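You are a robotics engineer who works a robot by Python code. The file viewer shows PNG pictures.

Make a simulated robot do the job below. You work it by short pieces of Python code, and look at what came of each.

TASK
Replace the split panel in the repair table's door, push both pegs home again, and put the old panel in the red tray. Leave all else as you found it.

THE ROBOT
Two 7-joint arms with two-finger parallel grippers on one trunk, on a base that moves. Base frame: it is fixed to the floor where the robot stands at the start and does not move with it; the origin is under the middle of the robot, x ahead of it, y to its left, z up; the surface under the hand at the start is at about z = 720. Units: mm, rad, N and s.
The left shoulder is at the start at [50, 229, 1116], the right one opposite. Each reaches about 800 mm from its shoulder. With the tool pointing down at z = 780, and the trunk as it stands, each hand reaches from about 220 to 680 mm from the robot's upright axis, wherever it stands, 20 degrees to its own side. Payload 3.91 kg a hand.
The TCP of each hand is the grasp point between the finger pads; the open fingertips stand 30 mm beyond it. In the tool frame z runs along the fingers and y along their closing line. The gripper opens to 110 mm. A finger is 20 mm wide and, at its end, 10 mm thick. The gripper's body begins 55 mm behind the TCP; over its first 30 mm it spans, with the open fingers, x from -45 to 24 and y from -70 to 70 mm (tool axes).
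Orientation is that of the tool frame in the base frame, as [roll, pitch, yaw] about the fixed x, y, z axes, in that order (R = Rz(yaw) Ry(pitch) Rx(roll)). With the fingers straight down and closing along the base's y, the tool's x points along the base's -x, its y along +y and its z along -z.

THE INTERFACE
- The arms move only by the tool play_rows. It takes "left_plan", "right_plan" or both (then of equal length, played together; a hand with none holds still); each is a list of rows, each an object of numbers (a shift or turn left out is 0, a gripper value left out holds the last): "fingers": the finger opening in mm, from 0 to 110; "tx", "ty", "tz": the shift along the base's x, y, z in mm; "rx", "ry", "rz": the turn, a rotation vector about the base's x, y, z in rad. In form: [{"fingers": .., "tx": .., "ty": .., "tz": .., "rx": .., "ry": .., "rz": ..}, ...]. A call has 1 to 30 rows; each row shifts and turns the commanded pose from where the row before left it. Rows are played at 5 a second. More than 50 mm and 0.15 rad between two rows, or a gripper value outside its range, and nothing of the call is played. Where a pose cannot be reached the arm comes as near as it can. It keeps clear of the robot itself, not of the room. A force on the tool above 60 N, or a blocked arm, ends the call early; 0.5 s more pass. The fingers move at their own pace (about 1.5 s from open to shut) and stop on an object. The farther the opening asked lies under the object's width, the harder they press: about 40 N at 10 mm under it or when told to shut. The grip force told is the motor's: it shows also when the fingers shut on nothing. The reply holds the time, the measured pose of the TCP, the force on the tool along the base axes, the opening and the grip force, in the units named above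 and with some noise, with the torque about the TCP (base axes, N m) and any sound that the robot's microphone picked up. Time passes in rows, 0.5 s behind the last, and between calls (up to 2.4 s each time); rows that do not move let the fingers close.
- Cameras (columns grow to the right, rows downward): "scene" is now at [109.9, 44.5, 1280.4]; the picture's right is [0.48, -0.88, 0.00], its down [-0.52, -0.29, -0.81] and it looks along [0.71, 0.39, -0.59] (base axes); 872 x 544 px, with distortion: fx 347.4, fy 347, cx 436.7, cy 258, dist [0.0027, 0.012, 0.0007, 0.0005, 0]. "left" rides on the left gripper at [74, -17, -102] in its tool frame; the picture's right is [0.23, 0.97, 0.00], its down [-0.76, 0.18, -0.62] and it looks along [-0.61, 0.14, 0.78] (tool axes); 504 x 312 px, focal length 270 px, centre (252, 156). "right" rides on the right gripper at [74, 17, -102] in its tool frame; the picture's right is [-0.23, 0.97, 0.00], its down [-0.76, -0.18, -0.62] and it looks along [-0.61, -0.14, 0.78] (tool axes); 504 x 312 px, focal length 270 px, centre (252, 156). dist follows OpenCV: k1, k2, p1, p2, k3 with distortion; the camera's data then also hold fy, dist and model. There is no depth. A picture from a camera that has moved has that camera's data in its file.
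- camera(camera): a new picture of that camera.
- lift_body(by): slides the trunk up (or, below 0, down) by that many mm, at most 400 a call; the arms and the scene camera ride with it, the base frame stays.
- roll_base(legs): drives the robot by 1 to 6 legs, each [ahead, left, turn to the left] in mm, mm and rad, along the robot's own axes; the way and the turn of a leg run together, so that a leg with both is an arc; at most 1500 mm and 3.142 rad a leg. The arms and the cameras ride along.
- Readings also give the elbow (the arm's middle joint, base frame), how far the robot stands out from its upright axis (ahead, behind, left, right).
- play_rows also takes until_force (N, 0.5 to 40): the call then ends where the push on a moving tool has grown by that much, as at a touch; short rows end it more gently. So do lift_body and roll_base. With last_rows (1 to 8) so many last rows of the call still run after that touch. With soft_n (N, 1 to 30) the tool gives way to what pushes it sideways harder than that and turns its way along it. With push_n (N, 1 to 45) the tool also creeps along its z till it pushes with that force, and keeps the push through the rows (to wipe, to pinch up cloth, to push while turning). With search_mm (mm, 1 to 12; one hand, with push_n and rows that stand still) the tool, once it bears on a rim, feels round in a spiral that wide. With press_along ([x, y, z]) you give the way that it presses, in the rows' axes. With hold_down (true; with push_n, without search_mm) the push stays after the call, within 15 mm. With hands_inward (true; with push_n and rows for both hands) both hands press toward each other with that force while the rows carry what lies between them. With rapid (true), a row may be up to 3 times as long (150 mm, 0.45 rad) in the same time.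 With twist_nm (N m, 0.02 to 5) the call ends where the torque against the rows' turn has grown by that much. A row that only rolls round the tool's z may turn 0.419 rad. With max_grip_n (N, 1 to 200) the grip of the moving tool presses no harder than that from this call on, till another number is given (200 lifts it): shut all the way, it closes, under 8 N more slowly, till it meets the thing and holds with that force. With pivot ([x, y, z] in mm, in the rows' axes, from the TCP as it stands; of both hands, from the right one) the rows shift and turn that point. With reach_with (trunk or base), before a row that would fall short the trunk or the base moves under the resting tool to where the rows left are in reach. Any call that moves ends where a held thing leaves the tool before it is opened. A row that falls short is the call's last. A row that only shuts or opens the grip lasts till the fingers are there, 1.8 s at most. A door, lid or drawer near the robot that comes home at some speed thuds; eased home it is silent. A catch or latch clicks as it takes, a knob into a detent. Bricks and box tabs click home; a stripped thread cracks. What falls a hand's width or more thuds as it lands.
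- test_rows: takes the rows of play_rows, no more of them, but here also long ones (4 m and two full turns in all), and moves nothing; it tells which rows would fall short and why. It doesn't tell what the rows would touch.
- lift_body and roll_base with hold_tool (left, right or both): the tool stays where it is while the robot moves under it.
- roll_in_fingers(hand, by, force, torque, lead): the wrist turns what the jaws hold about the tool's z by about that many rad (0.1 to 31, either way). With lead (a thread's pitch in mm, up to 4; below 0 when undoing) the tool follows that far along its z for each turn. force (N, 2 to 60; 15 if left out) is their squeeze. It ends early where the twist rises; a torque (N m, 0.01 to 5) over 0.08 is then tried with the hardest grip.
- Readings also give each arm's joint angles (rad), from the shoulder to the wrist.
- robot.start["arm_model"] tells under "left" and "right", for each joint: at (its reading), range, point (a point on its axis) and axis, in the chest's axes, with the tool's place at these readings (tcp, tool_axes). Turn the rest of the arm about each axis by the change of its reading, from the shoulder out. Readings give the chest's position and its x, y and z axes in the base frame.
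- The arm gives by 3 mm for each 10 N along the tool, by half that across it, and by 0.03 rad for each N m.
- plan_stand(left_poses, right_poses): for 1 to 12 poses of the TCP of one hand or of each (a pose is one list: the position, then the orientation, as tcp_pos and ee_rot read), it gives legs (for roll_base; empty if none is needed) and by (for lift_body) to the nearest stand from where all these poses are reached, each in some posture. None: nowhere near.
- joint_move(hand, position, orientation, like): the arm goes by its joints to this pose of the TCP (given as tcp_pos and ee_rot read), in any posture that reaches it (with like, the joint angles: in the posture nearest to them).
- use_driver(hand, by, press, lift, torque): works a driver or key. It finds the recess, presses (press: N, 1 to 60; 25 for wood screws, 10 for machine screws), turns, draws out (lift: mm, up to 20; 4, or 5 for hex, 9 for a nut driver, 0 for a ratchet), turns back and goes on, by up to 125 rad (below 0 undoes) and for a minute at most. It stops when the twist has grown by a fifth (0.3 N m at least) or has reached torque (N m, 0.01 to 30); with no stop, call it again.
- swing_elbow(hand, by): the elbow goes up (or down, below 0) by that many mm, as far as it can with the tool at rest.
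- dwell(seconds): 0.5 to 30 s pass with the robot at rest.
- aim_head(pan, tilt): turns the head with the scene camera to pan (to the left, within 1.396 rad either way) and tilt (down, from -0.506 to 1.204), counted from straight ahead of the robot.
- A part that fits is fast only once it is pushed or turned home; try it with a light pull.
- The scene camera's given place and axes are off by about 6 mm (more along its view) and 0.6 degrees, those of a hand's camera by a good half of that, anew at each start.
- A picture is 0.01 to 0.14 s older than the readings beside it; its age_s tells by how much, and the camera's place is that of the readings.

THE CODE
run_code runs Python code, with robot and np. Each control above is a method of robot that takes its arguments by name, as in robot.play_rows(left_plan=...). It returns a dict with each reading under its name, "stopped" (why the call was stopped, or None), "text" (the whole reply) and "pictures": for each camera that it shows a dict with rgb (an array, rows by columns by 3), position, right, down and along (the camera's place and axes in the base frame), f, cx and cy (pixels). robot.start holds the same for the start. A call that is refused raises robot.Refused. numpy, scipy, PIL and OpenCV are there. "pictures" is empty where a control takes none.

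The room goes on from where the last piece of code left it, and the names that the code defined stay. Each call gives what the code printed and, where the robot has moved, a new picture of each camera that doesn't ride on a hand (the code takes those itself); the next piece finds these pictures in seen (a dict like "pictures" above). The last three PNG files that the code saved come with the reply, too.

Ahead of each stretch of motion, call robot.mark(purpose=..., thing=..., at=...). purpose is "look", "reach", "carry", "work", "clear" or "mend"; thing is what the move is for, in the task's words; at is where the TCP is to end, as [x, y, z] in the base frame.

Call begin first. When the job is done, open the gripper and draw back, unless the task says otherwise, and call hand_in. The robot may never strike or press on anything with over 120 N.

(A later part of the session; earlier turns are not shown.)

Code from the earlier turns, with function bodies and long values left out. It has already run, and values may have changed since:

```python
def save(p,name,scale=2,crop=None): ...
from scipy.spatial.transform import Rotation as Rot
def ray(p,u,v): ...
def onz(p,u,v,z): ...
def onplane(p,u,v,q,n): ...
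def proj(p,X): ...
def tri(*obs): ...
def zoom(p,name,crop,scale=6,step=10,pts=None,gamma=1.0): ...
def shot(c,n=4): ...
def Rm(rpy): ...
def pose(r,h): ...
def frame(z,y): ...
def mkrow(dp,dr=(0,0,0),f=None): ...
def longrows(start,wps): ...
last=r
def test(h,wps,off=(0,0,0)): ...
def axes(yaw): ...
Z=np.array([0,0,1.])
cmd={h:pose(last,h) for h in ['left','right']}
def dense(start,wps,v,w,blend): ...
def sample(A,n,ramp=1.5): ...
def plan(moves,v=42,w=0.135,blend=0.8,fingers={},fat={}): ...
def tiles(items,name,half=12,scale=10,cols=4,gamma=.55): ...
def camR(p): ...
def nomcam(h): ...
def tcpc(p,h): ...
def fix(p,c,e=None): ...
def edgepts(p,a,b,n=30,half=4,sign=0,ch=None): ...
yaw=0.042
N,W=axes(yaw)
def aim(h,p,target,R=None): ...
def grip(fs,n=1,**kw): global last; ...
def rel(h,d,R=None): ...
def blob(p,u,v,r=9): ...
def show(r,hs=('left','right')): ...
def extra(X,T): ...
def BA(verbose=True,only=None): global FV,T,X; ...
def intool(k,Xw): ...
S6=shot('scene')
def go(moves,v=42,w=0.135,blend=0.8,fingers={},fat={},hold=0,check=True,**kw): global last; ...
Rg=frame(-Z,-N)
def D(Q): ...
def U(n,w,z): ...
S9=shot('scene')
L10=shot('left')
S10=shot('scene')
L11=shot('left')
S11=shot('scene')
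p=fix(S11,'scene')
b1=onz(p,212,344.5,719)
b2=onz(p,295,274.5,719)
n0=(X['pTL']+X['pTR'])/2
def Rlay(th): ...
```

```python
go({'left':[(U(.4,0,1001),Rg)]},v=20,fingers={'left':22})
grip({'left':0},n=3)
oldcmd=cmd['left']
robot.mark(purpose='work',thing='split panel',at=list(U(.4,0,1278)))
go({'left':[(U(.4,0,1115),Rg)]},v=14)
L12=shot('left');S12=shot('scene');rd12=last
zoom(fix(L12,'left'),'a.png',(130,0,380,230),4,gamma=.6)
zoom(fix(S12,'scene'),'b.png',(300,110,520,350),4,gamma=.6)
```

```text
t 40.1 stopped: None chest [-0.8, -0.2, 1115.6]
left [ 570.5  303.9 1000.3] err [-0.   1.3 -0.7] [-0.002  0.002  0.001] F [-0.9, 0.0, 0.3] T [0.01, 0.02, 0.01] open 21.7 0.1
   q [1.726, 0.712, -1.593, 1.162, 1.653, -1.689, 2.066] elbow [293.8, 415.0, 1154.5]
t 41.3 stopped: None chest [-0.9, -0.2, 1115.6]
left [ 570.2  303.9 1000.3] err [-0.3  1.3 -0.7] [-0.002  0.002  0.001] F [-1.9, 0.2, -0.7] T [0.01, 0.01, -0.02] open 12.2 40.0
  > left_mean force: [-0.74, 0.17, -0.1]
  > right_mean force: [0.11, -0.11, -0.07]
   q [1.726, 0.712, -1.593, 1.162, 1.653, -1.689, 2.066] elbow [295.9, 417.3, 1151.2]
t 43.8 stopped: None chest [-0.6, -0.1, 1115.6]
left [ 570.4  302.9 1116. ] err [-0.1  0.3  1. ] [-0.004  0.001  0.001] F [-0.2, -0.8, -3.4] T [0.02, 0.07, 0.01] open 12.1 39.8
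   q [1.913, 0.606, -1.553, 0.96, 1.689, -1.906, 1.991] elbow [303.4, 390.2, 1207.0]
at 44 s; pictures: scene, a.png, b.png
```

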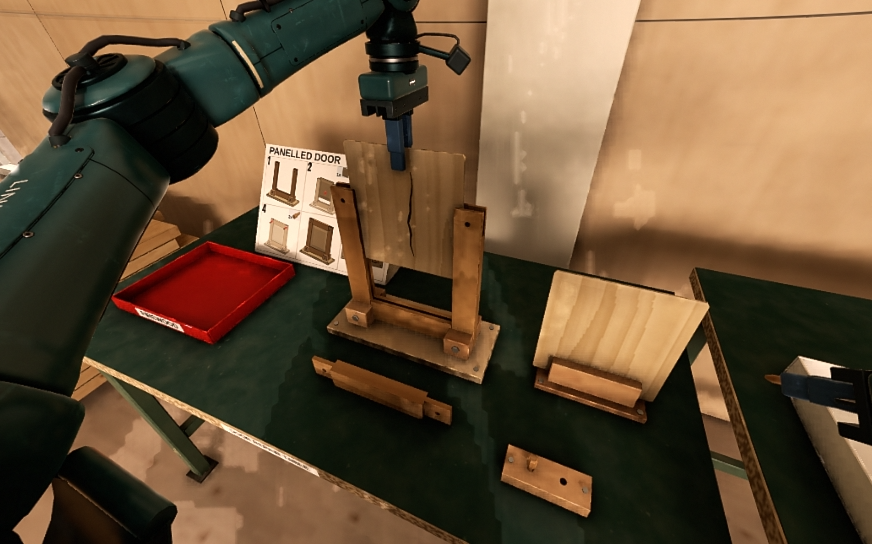

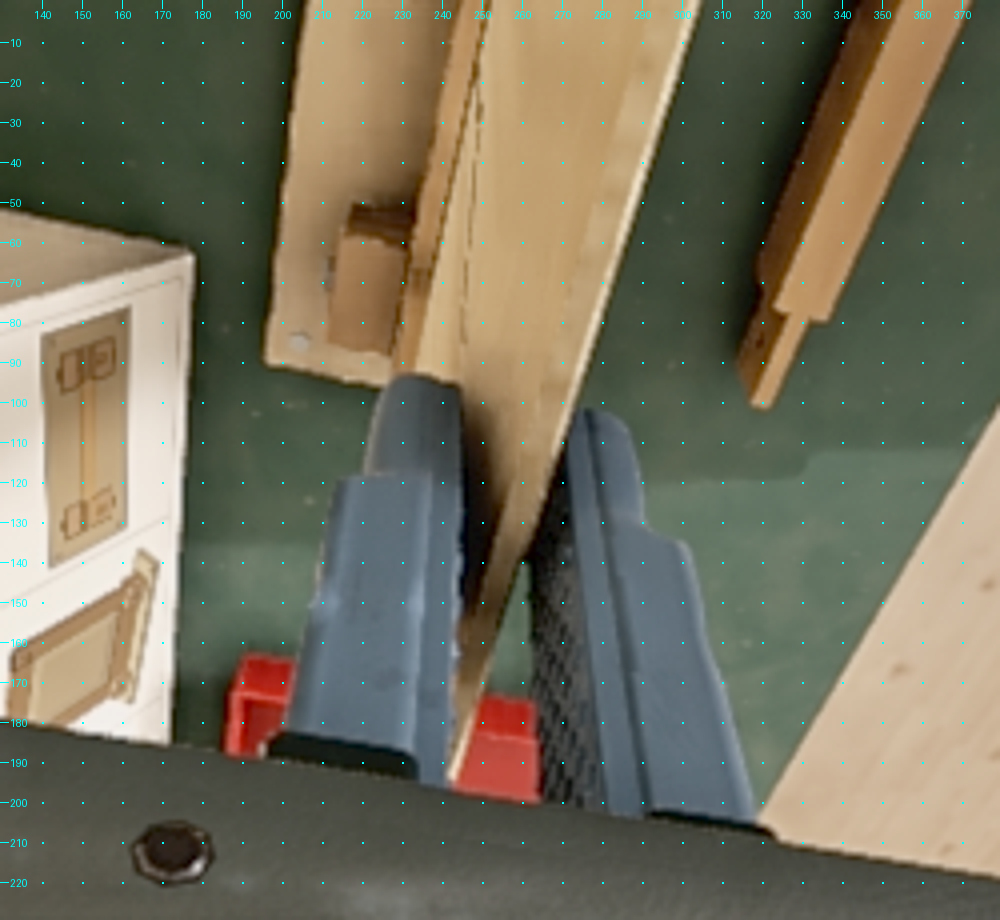

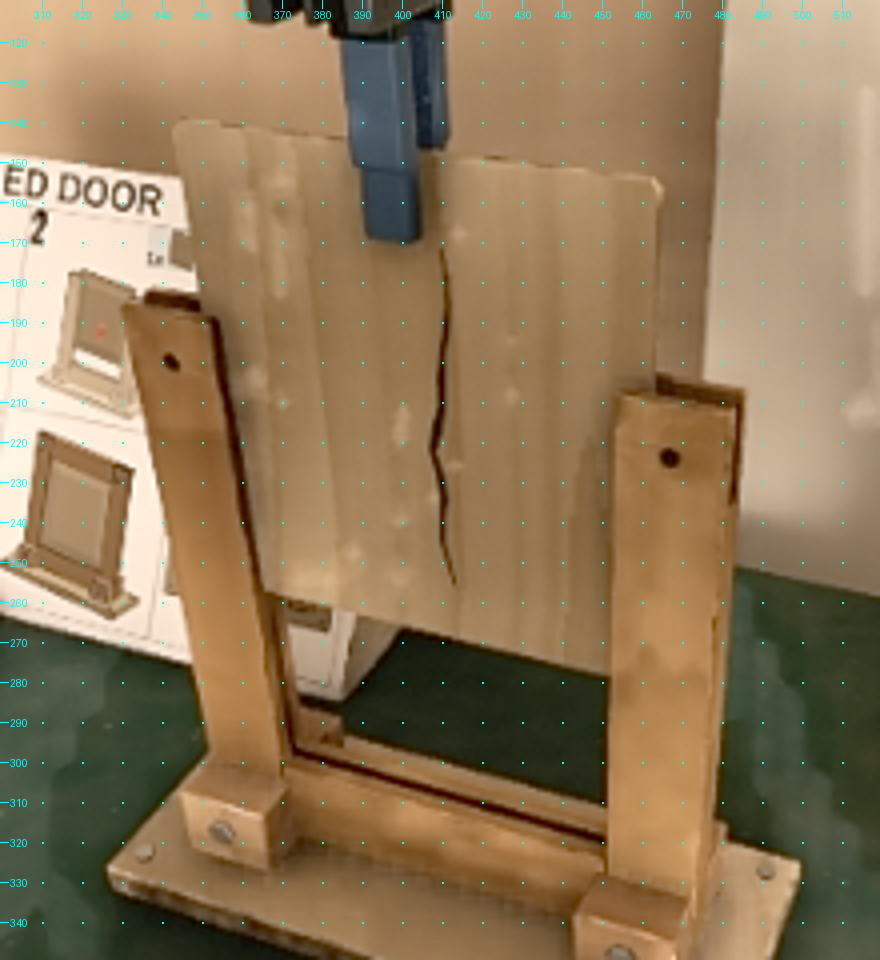

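```python
def lift(by,**kw):
    global last
    z0=last['chest position'][2]; t0=last['trunk travel left (down, up)'][1]
    last=robot.lift_body(by=by,**kw)
    dz=by if not last['stopped'] else last['chest position'][2]-z0
    ht=kw.get('hold_tool')
    for h in cmd:
        if ht not in (h,'both'): cmd[h]=(cmd[h][0]+dz*Z,cmd[h][1])
    print('travel',last['trunk travel left (down, up)']); show(last); return last
print(last['trunk travel left (down, up)'])
lift(160)
L13=shot('left');S13=shot('scene');rd13=last
zoom(fix(L13,'left'),'a.png',(130,0,380,230),4,gamma=.6)
zoom(fix(S13,'scene'),'b.png',(300,110,520,350),4,gamma=.6,pts=X.values())
```

```text
[-336.0, 167.0]
travel [-496.0, 7.0]
t 46.4 stopped: None chest [0.4, 0.4, 1276.2]
left [ 570.7  303.5 1275.1] err [0.2 0.9 0.1] [-0.001 -0.003  0.003] F [-0.4, -0.5, -2.6] T [0.01, -0.01, -0.02] open 12.1 39.6
right [ 432.1 -190.5 1170.2] err [ 2.1 -0.5  0.2] [-0.001 -0.     0.004] F [0.1, -0.5, -0.1] T [0.01, 0.04, 0.01] open 11.4 40.1
   q [1.92, 0.611, -1.571, 0.972, 1.698, -1.894, 1.997] elbow [298.0, 392.1, 1368.0]
   q [2.238, 1.126, -2.178, 2.395, -2.065, 0.911, -1.998] elbow [172.3, -501.9, 1359.6]
at 46 s; pictures: scene, a.png, b.png
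```

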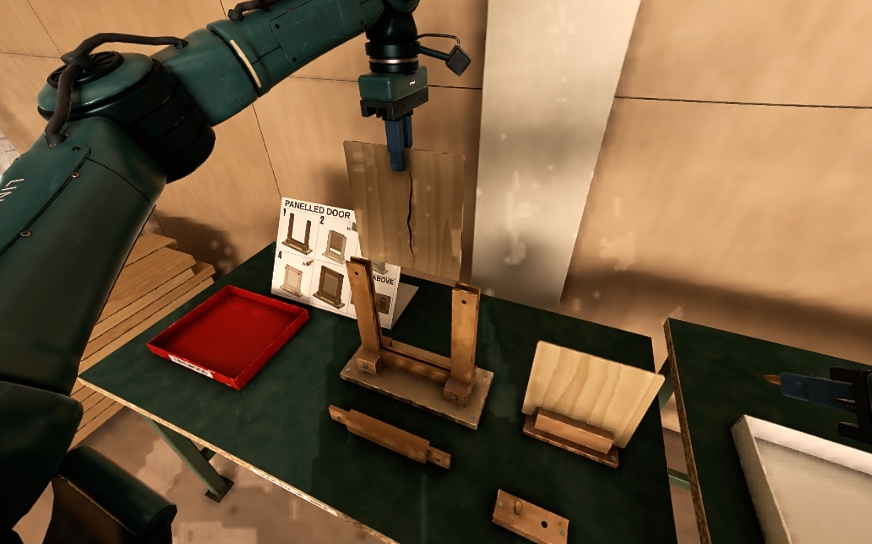

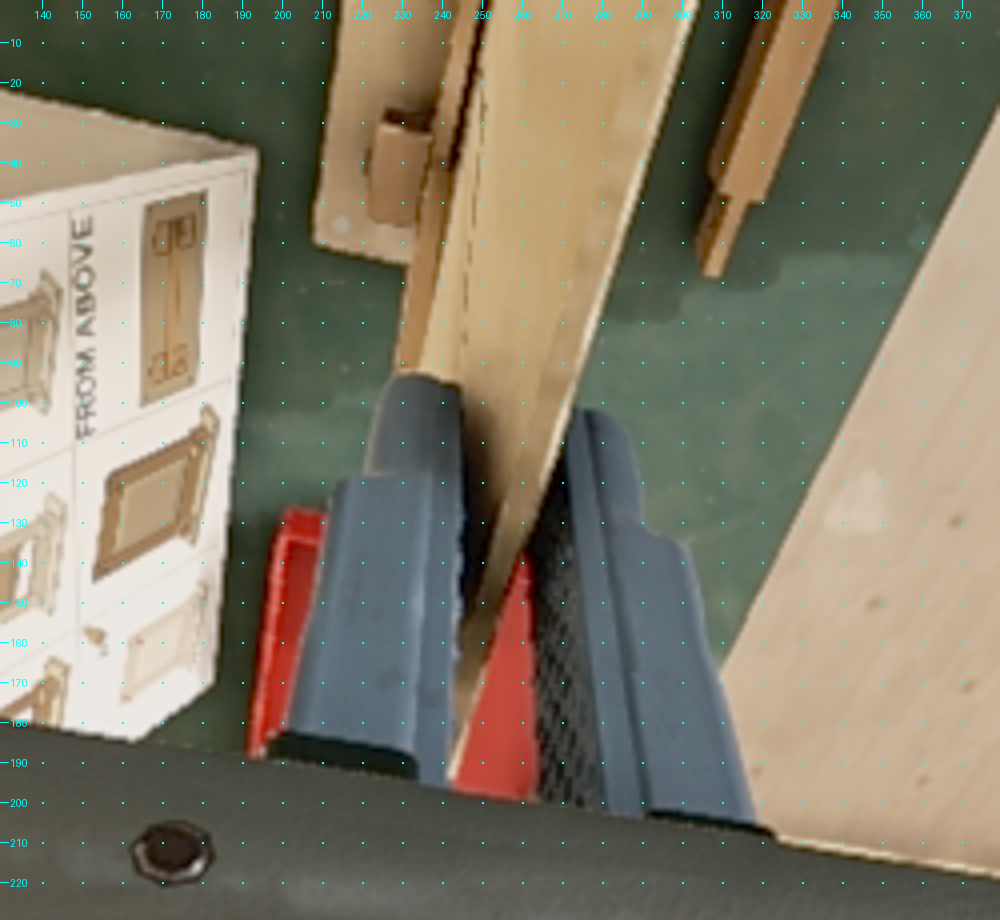

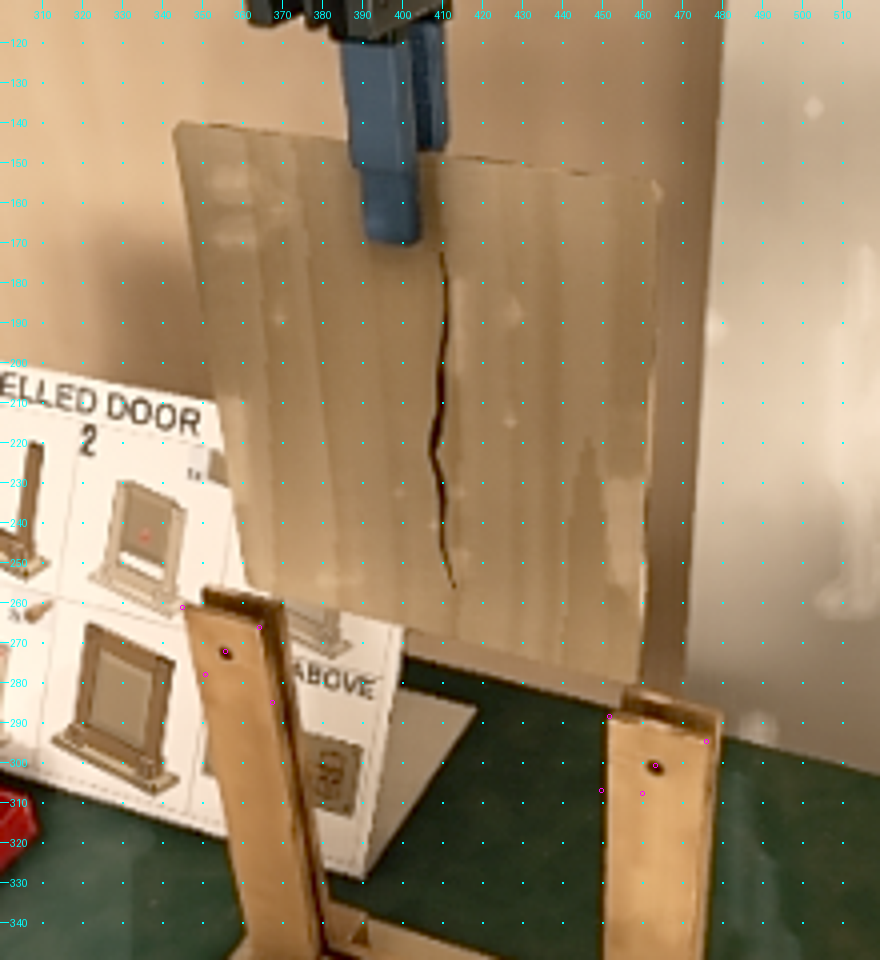

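```python
def boxd(Q,lo,hi): return np.linalg.norm(np.maximum(0,np.maximum(np.array(lo)-Q,Q-np.array(hi))),axis=-1)
def grid(lo,hi,n=(9,3,9)): return np.array(np.meshgrid(*[np.linspace(a,b,k) for a,b,k in zip(lo,hi,n)])).reshape(3,-1).T
HAND=np.r_[grid([-45,-70,-130],[30,70,-55],(4,6,4)),grid([-50,-50,-240],[50,50,-130],(3,3,4)),grid([50,-42,-135],[105,10,-80],(3,3,3)),grid([-10,-30,-55],[10,30,30],(2,3,4))]
OB={'stileL':([-12,90,720],[13,135,1037]),'stileR':([-12,-135,720],[13,-90,1037]),'sheet':([100,170,720],[300,570,1020])}
def clear(h,wps,pts,ob=OB,**k):
    A,_=dense(cmd[h],wps,k.get('v',42),k.get('w',.135),k.get('blend',.8));out={n:1e9 for n in ob};zmin=1e9
    for a in A[::5]:
        Q=D(a[:3]+Rot.from_quat(a[3:]).apply(pts)); zmin=min(zmin,Q[:,2].min())
        for n,b in ob.items(): out[n]=round(float(min(out[n],boxd(Q,*b).min())),1)
    return out,round(zmin)
PAN=grid([-102,-6,0],[102,6,226],(21,2,12))
path=[(U(-55,15,1283),Rg),(U(-75,170,1255),Rot.from_rotvec(.4*N)*Rot.from_rotvec(-.55*Z)*Rg),([494,738,1134],Rlay(.38))]
print(clear('left',path,PAN),clear('left',path,HAND))
assert min(clear('left',path,PAN)[0].values())>9
robot.mark(purpose='carry',thing='old panel',at=[494,738,809])
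go({'left':path})
lift(-280)
L14=shot('left');S14=shot('scene');rd14=last
t,R=cmd['left'];pc=[t+R.apply([a,0,b]) for a in(-101,101) for b in (0,226)]
tr=[[372,668,753],[621,678,753],[609,978,753],[360,966,753]]
zoom(fix(L14,'left'),'a.png',(0,0,504,312),2,20,gamma=.6,pts=pc+tr)
zoom(fix(S14,'scene'),'b.png',(30,60,380,280),3,20,gamma=.6,pts=pc+tr)
```

```text
({'stileL': 12.0, 'stileR': 12.0, 'sheet': 76.2}, 1000) ({'stileL': 155.2, 'stileR': 222.9, 'sheet': 133.0}, 1091)
t 50.5 stopped: None chest [0.1, 0.5, 1276.0]
left [ 493.9  736.8 1134.6] err [-0.1 -1.2  0.6] [-0.006  0.002 -0.001] F [0.2, -0.5, -3.2] T [-0.3, -0.02, 0.01] open 12.0 40.1
   q [1.703, 1.04, -2.121, 0.913, 0.667, -1.321, 0.223] elbow [220.7, 490.8, 1292.4]
travel [-216.0, 287.0]
t 54.5 stopped: None chest [1.0, -0.0, 996.0]
left [494.3 738.3 855.2] err [0.3 0.3 1.2] [-0.001  0.004 -0.003] F [0.4, 0.1, -3.5] T [-0.31, 0.0, -0.03] open 12.0 40.0
right [ 432.3 -190.6  891.4] err [ 2.3 -0.6  1.4] [-0.001 -0.002  0.006] F [0.3, -0.6, 0.2] T [0.01, -0.02, -0.02] open 11.4 40.5
   q [1.7, 1.035, -2.121, 0.906, 0.665, -1.321, 0.22] elbow [223.8, 486.9, 1005.6]
   q [2.241, 1.126, -2.176, 2.393, -2.059, 0.913, -2.002] elbow [171.1, -502.2, 1078.8]
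at 55 s; pictures: scene, a.png, b.png
```

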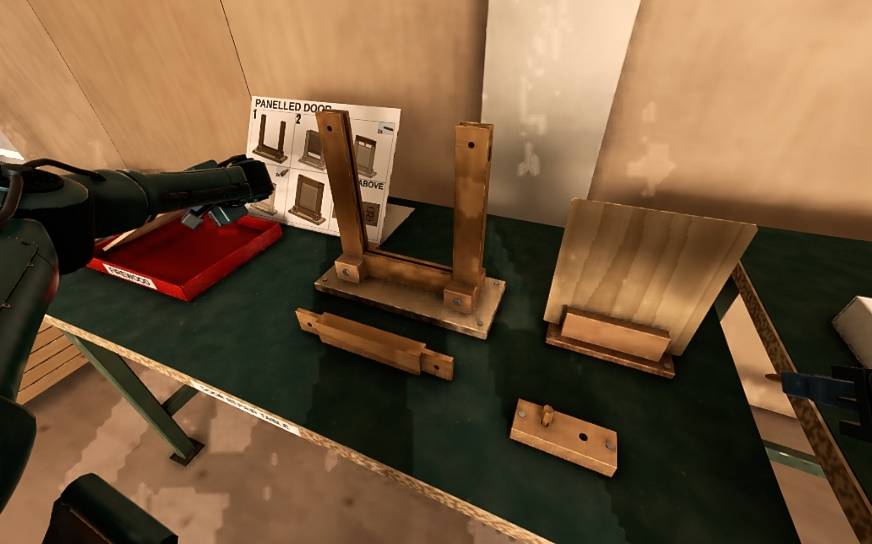

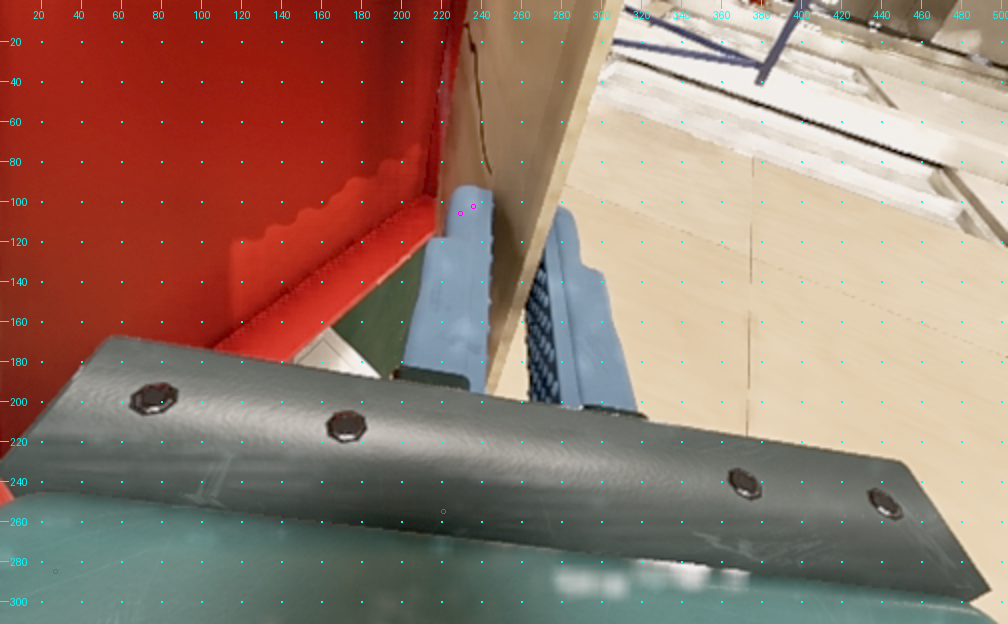

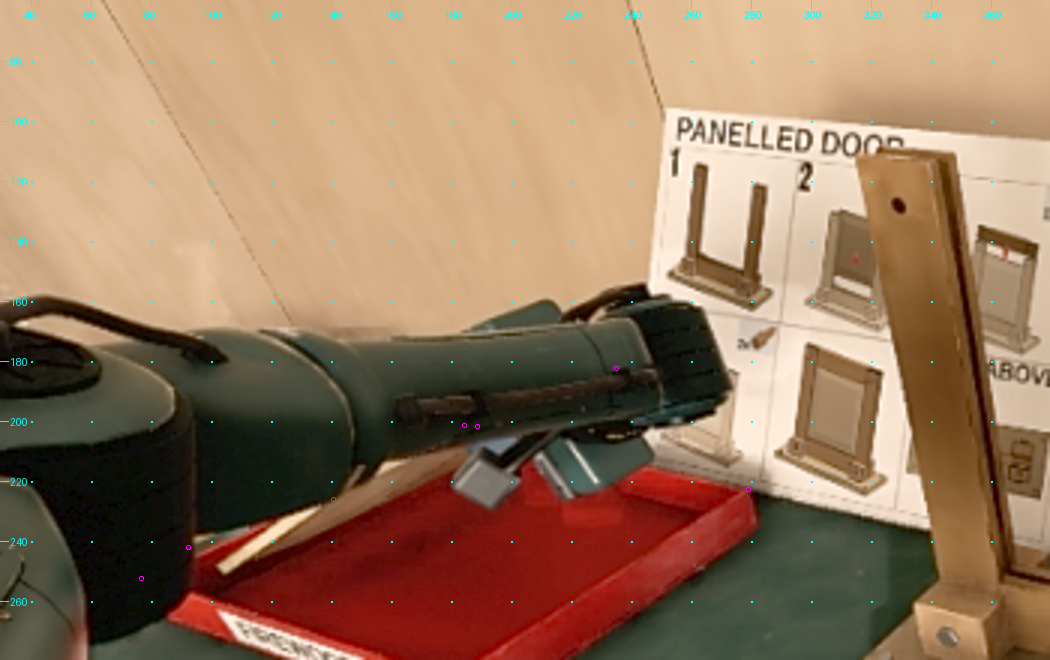

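```python
go({'left':[([493,746,835],Rlay(.38)),([493,746,810],Rlay(.38))]},v=5,until_force=4)
L15=shot('left');S15=shot('scene')
t,R=cmd['left'];pc=[t+R.apply([a,0,b]) for a in(-101,101) for b in (0,226)]
zoom(fix(L15,'left'),'a.png',(0,0,504,312),2,20,gamma=.6,pts=pc+tr)
zoom(fix(S15,'scene'),'b.png',(60,150,310,310),4,20,gamma=.6,pts=pc+tr)
```

```text
t 57.0 stopped: None chest [1.0, -0.1, 996.0]
left [493.2 746.1 810.4] err [0.2 0.1 0.4] [ 0.009  0.001 -0.004] F [-0.8, -0.2, -1.4] T [0.06, -0.16, -0.06] open 11.3 40.0
   q [1.569, 0.997, -2.108, 0.813, 0.668, -1.241, 0.293] elbow [234.1, 480.5, 984.6]
at 57 s; pictures: scene, a.png, b.png
```

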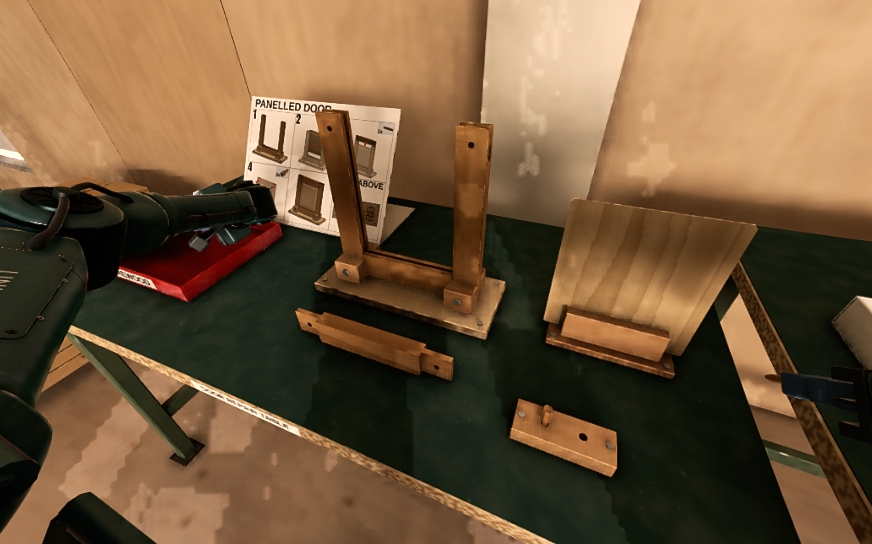

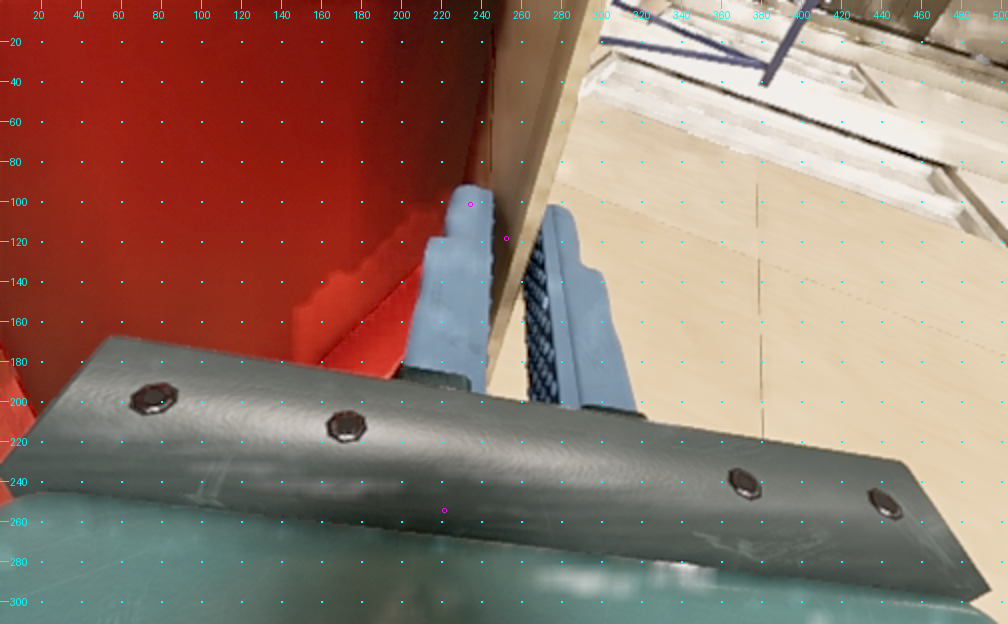

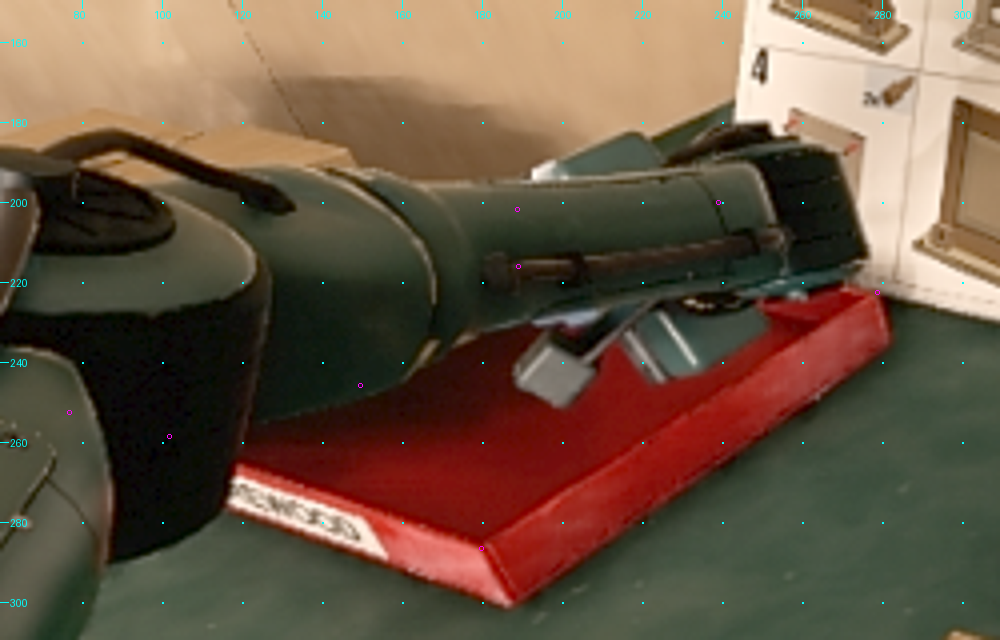

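```python
def attip(y,z,th):
    R=Rlay(th); return (np.array([493-(y-746)*yaw,y,z])-R.apply([0,-52,30]),R)
path=[attip(745,740,.58),attip(720,737,.8)]
print(path[0][0],path[1][0],robot.test_rows(**plan({'left':path},v=8,w=.08))['text'])
robot.mark(purpose='clear',thing='old panel',at=list(path[1][0]))
last=robot.play_rows(left_plan=[mkrow((0,0,0),f=104)]);show(last,['left'])
go({'left':path},v=8,w=.07,until_force=8)
L16=shot('left');S16=shot('scene')
zoom(fix(L16,'left'),'a.png',(0,0,504,312),2,20,gamma=.6)
zoom(fix(S16,'scene'),'b.png',(60,150,310,310),4,20,gamma=.6,pts=tr)
```

```text
[492.899 748.4   799.937] [493.403 736.387 794.749] every row is in reach
t 58.6 stopped: None chest [1.0, -0.1, 996.0]
left [493.4 747.2 810.7] err [0.4 1.2 0.7] [-0.006 -0.     0.003] F [-0.2, 0.3, -1.9] T [0.03, -0.03, 0.0] open 104.2 0.0
  > left_mean force: [-0.25, -0.23, -1.32]
  > right_mean force: [0.08, 0.07, 0.02]
   q [1.567, 0.993, -2.098, 0.799, 0.682, -1.239, 0.279] elbow [232.5, 477.5, 983.7]
t 60.6 stopped: None chest [1.0, -0.3, 996.0]
left [493.9 737.4 795.3] err [0.5 1.  0.6] [-0.     0.001  0.003] F [0.1, -0.5, -0.4] T [0.0, -0.02, 0.04] open 104.0 0.2
   q [1.566, 1.005, -1.901, 0.665, 1.047, -1.201, -0.087] elbow [233.7, 480.9, 986.0]
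at 61 s; pictures: scene, a.png, b.png
```

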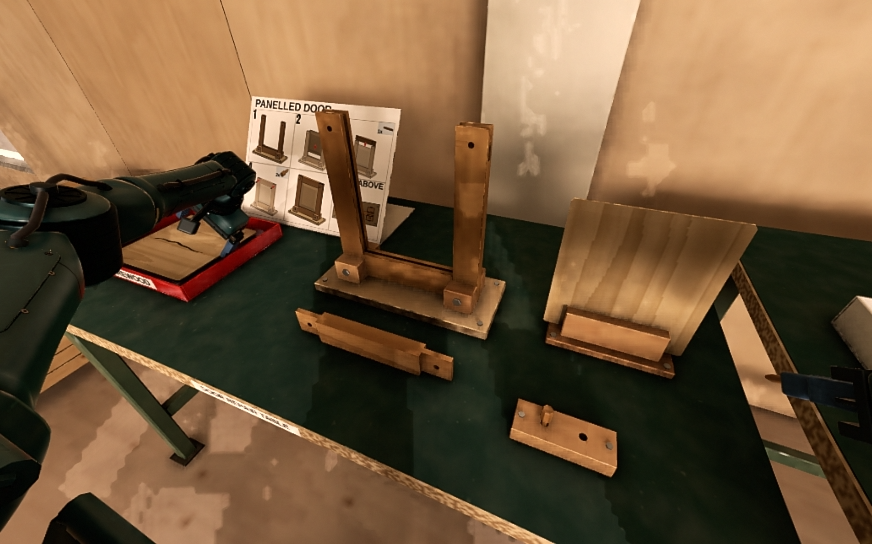

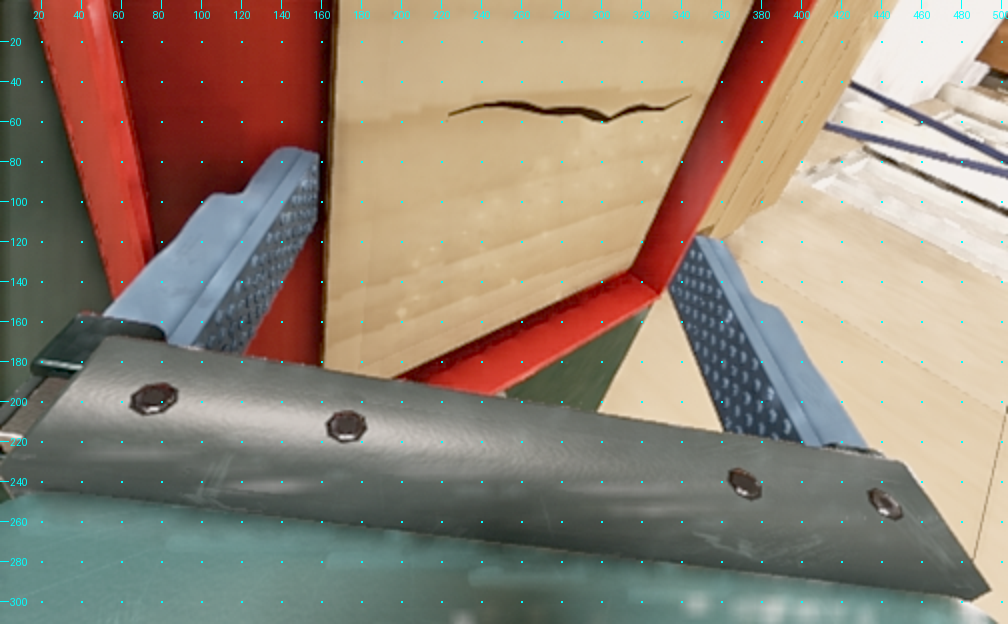

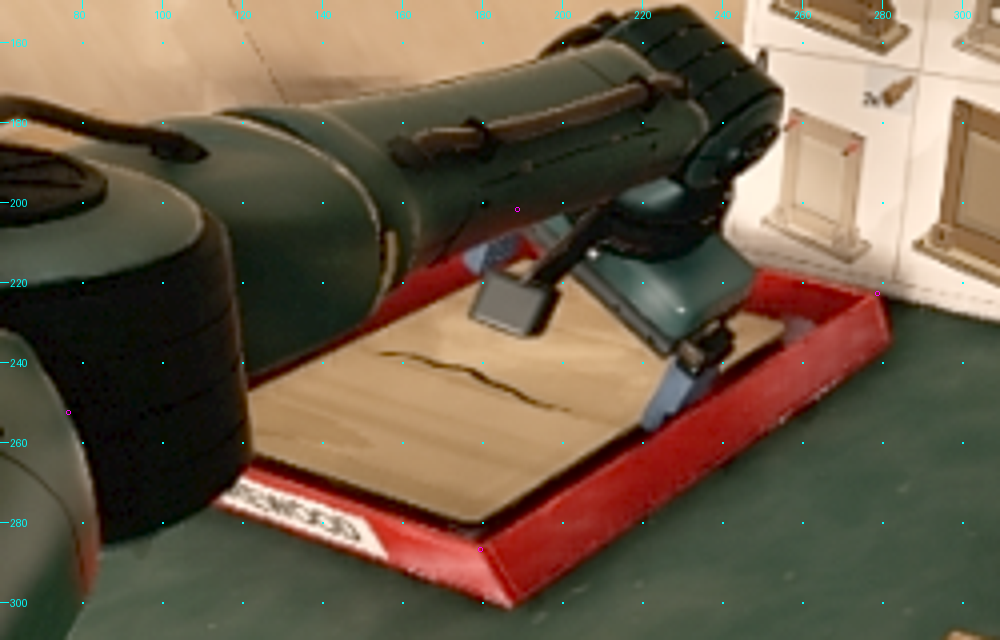

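```python
def fitline(p,a,b,q,ch=None,half=3,n=30):
    E=edgepts(p,a,b,n=n,half=half,ch=ch); return D([onplane(p,u,v,q,N) for u,v in E])
def rob(x,y):
    c=np.polyfit(x,y,1)
    for i in range(4):
        e=y-np.polyval(c,x); m=np.abs(e)<max(.3,2*np.median(np.abs(e))); c=np.polyfit(x[m],y[m],1)
    return c,np.std((y-np.polyval(c,x))[m])
print(D(X['pTL']),D(X['pTR']),D(X['rkL']),D(X['rkR']))
for nm,p in [('S11',fix(S11,'scene')),('S13',fix(S13,'scene')),('S16',fix(S16,'scene')),('R0',FV['R0'])]:
    out=[]
    for w in (-250,-452):
        Q=fitline(p,proj(p,U(3,w,790)),proj(p,U(3,w,940)),U(3,0,0),half=4);c,s=rob(Q[:,2]-930,Q[:,1]);out.append((c.round(3),round(s,2)))
    Q=fitline(p,proj(p,U(3,-265,955)),proj(p,U(3,-420,955)),U(5,0,0),half=3);c,s=rob(Q[:,1]+351,Q[:,2]);out.append((c.round(3),round(s,2)))
    print(nm,out)
p=fix(S13,'scene')
for w in (101,-101):
    Q=fitline(p,proj(p,U(0,w,1065)),proj(p,U(0,w,1260)),U(0,0,0),half=3);print('old',rob(Q[:,2]-1160,Q[:,1]))
Rt=Rot.from_rotvec(-.36*N)*Rg; print(Rt.apply([0,0,1]))
for dz in (215,235,250):
    wps=[(cmd['left'][0]+dz*Z,cmd['left'][1]),(U(-90,250,1110),Rot.from_rotvec(.35*N)*Rot.from_rotvec(-.9*Z)*Rg),(U(-70,-130,1115),Rt),(U(3.5,-322,1010),Rt),(U(3.5,-351,930),Rt),(U(3.5,-351,1000),Rt),(U(-20,-270,1200),Rt),(U(-10,-200,1265),Rt),(U(0,0,1265),Rt),(U(0,0,977),Rt)]
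    print(dz,test('left',wps,(0,0,dz)))
```

```text
[   3.934 -250.758  955.633] [   3.467 -450.666  955.767] [ -29.397 -270.666  732.75 ] [ -29.281 -430.885  732.755]
S11 [(array([   0.   , -250.335]), np.float64(0.11)), (array([   0.009, -452.452]), np.float64(0.08)), (array([  0.   , 954.885]), np.float64(0.17))]
S13 [(array([   0.  , -250.58]), np.float64(0.11)), (array([   0.008, -452.716]), np.float64(0.09)), (array([ -0.003, 954.67 ]), np.float64(0.33))]
S16 [(array([   0.   , -250.341]), np.float64(0.11)), (array([   0.009, -452.303]), np.float64(0.06)), (array([  0.   , 956.085]), np.float64(0.13))]
R0 [(array([   0.   , -250.039]), np.float64(0.12)), (array([   0.015, -452.505]), np.float64(0.12)), (array([ -0.002, 956.251]), np.float64(0.13))]
old (array([ -0.004, 101.384]), np.float64(0.2335098185468802))
old (array([   0.001, -100.554]), np.float64(1.0720566367331943))
[ 0.015 -0.352 -0.936]
215 every row is in reach
235 every row is in reach
250 every row is in reach
at 61 s; pictures: scene
```

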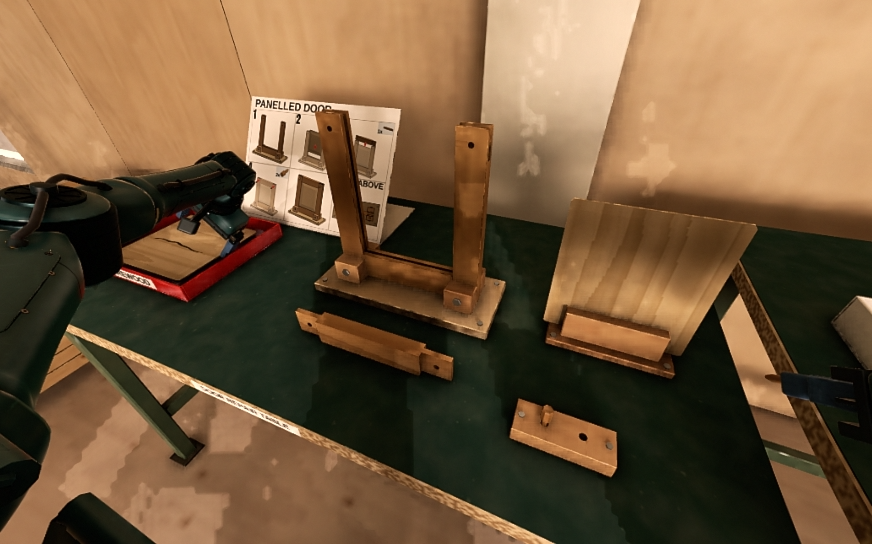

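```python
robot.mark(purpose='clear',thing='old panel',at=list(cmd['left'][0]+235*Z))
lift(235)
zt=Rt.apply([0,0,1]); G=U(2,-351.5,930)
path=[(U(-90,250,1110),Rot.from_rotvec(.35*N)*Rot.from_rotvec(-.9*Z)*Rg),(U(-70,-130,1120),Rt),(U(-5,-285,1075),Rt),(G-80*zt,Rt)]
OB['new']=([-5,-453,720],[12,-250,955])
print(clear('left',path,HAND))
assert min(clear('left',path,HAND)[0].values())>12
robot.mark(purpose='reach',thing='new panel',at=list(G))
go({'left':path},fingers={'left':46},fat={'left':3},hold=1)
L17=shot('left');S17=shot('scene');rd17=last
zoom(fix(L17,'left'),'a.png',(130,0,380,230),4,gamma=.6)
zoom(fix(S17,'scene'),'b.png',(490,230,720,480),4,gamma=.6)
```

```text
travel [-451.0, 52.0]
t 64.1 stopped: None chest [0.5, -0.1, 1231.8]
left [ 494.1  736.8 1029. ] err [ 0.7  0.4 -0.7] [-0.     0.003  0.003] F [-0.3, -0.2, -0.3] T [0.02, 0.02, 0.02] open 104.0 0.0
right [ 431.8 -191.2 1125.4] err [ 1.8 -1.2  0.4] [ 0.001 -0.001  0.006] F [-0.1, -0.2, -0.3] T [0.0, -0.05, 0.01] open 11.4 40.4
   q [1.578, 1.002, -1.943, 0.665, 1.072, -1.19, -0.079] elbow [234.0, 476.0, 1224.2]
   q [2.234, 1.127, -2.176, 2.395, -2.066, 0.913, -2.0] elbow [171.0, -499.4, 1313.3]
({'stileL': 60.7, 'stileR': 50.2, 'sheet': 112.2, 'new': 23.3}, 978)
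t 69.2 stopped: None chest [0.5, -0.1, 1231.4]
left [ 585.9  -19.3 1006. ] err [0.2 1.  1.1] [-0.003 -0.002 -0.001] F [0.4, -0.1, 0.7] T [0.01, 0.0, -0.02] open 46.6 0.0
   q [1.489, 0.122, -1.59, 0.915, 1.777, -1.234, 2.354] elbow [356.8, 248.2, 1204.0]
at 69 s; pictures: scene, a.png, b.png
```

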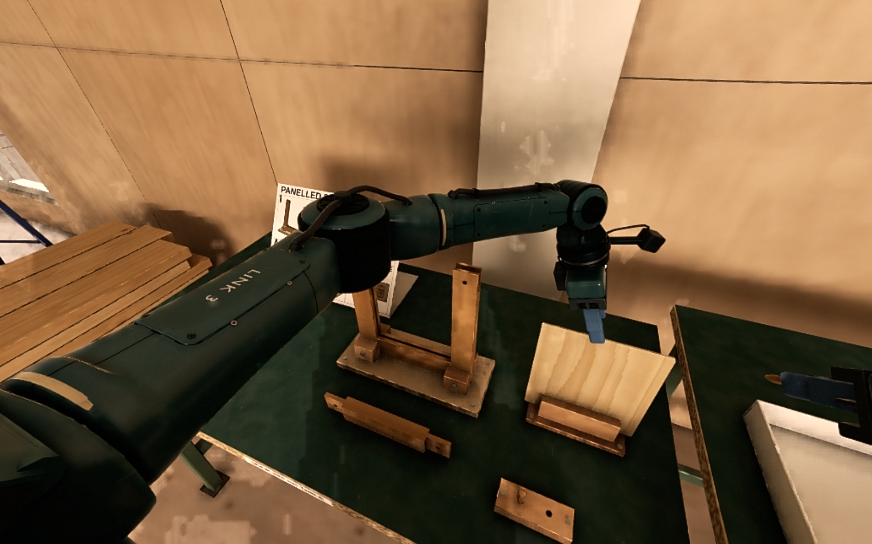

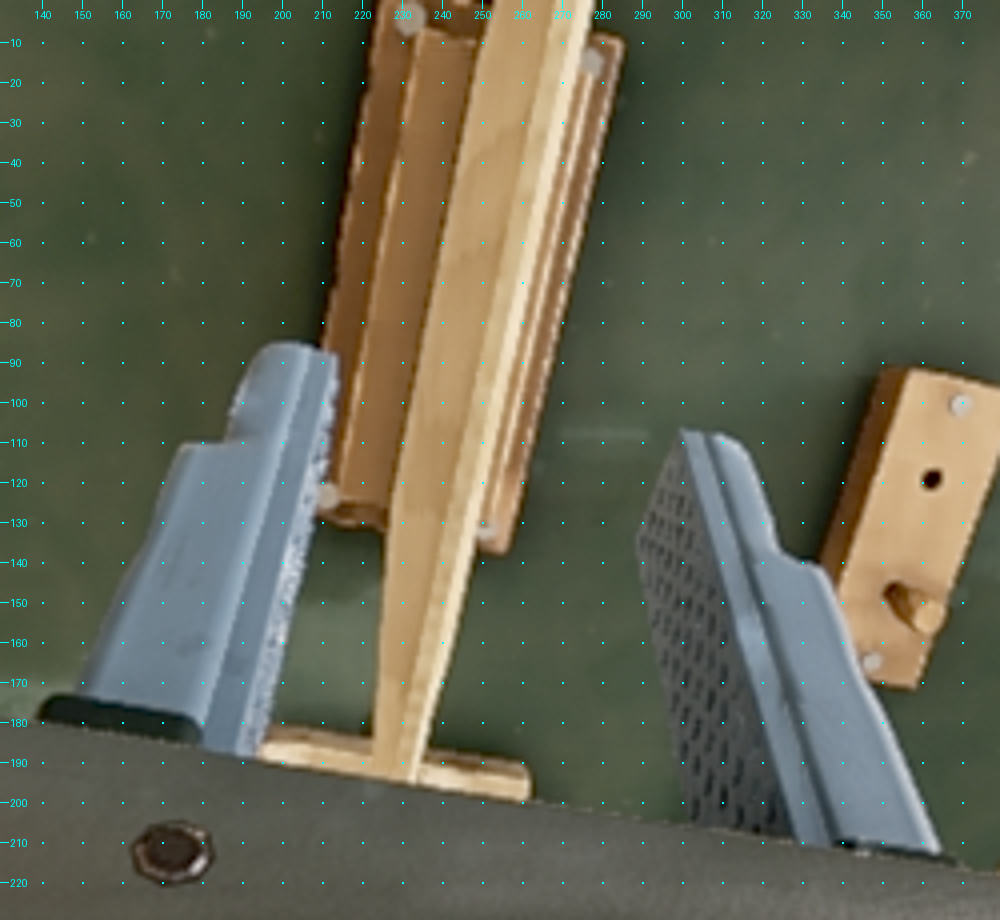

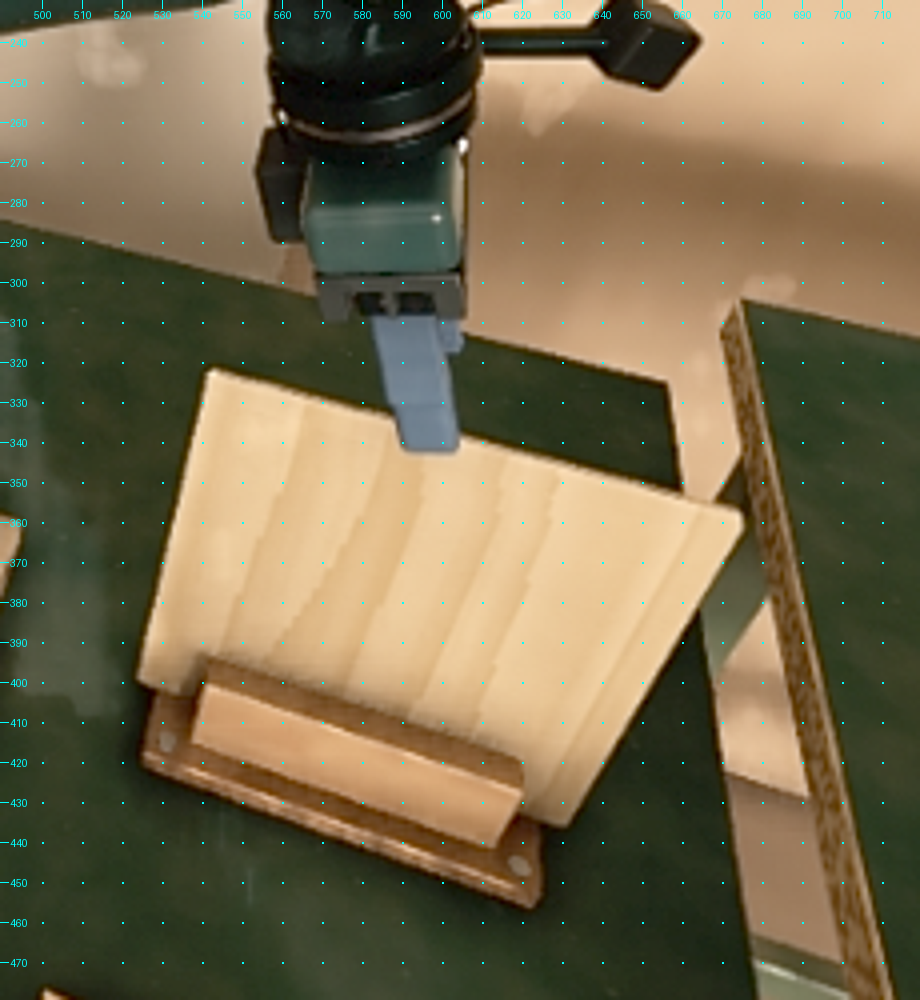

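```python
p=fix(L17,'left'); print(D(tcpc(L17,'left')[0]),D(cmd['left'][0]))
for uv in [(277.5,3),(272,3),(239,170),(235,170)]: print(D(onz(p,*uv,955.5)))
for uv in [(232,3.5),(277,14.5),(211,123),(250.5,132)]: print('screw',D(onz(p,*uv,731)))
G=U(1.2,-351.5,930)
go({'left':[(G,Rt)]},v=22,fingers={'left':30})
grip({'left':0},n=3)
newcmd=cmd['left']
L18=shot('left');S18=shot('scene');R18=shot('right');rd18=last
zoom(fix(L18,'left'),'a.png',(130,0,380,230),4,gamma=.6)
zoom(fix(S18,'scene'),'b.png',(490,230,720,480),4,gamma=.6)
```

```text
[   3.007 -323.522 1004.153] [   2.    -323.318 1004.872]
[   0.724 -395.497  955.5  ]
[   3.814 -394.763  955.5  ]
[   1.611 -290.757  955.5  ]
[   4.307 -290.248  955.5  ]
screw [  31.674 -431.17   731.   ]
screw [ -29.068 -432.24   731.   ]
screw [  31.41  -270.237  731.   ]
screw [ -28.933 -268.486  731.   ]
t 70.7 stopped: None chest [-0.7, 0.1, 1231.1]
left [586.1 -49.  931.1] err [ 0.  -0.5  1.1] [-0.003 -0.002 -0.001] F [-0.3, -0.7, -0.1] T [0.0, 0.01, -0.02] open 30.8 0.1
   q [1.367, -0.019, -1.628, 0.709, 1.758, -1.134, 2.267] elbow [350.7, 205.3, 1168.3]
t 71.9 stopped: None chest [-0.7, 0.3, 1231.1]
left [587.  -47.4 930.6] err [0.9 1.1 0.6] [-0.002  0.002 -0.   ] F [-0.5, 0.9, 0.2] T [0.04, 0.03, -0.02] open 13.5 40.3
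  > left_mean force: [-0.37, -0.1, 0.05]
  > right_mean force: [0.02, -0.19, -0.19]
   q [1.367, -0.021, -1.627, 0.7, 1.759, -1.138, 2.262] elbow [353.8, 202.7, 1165.7]
at 72 s; pictures: scene, a.png, b.png
```

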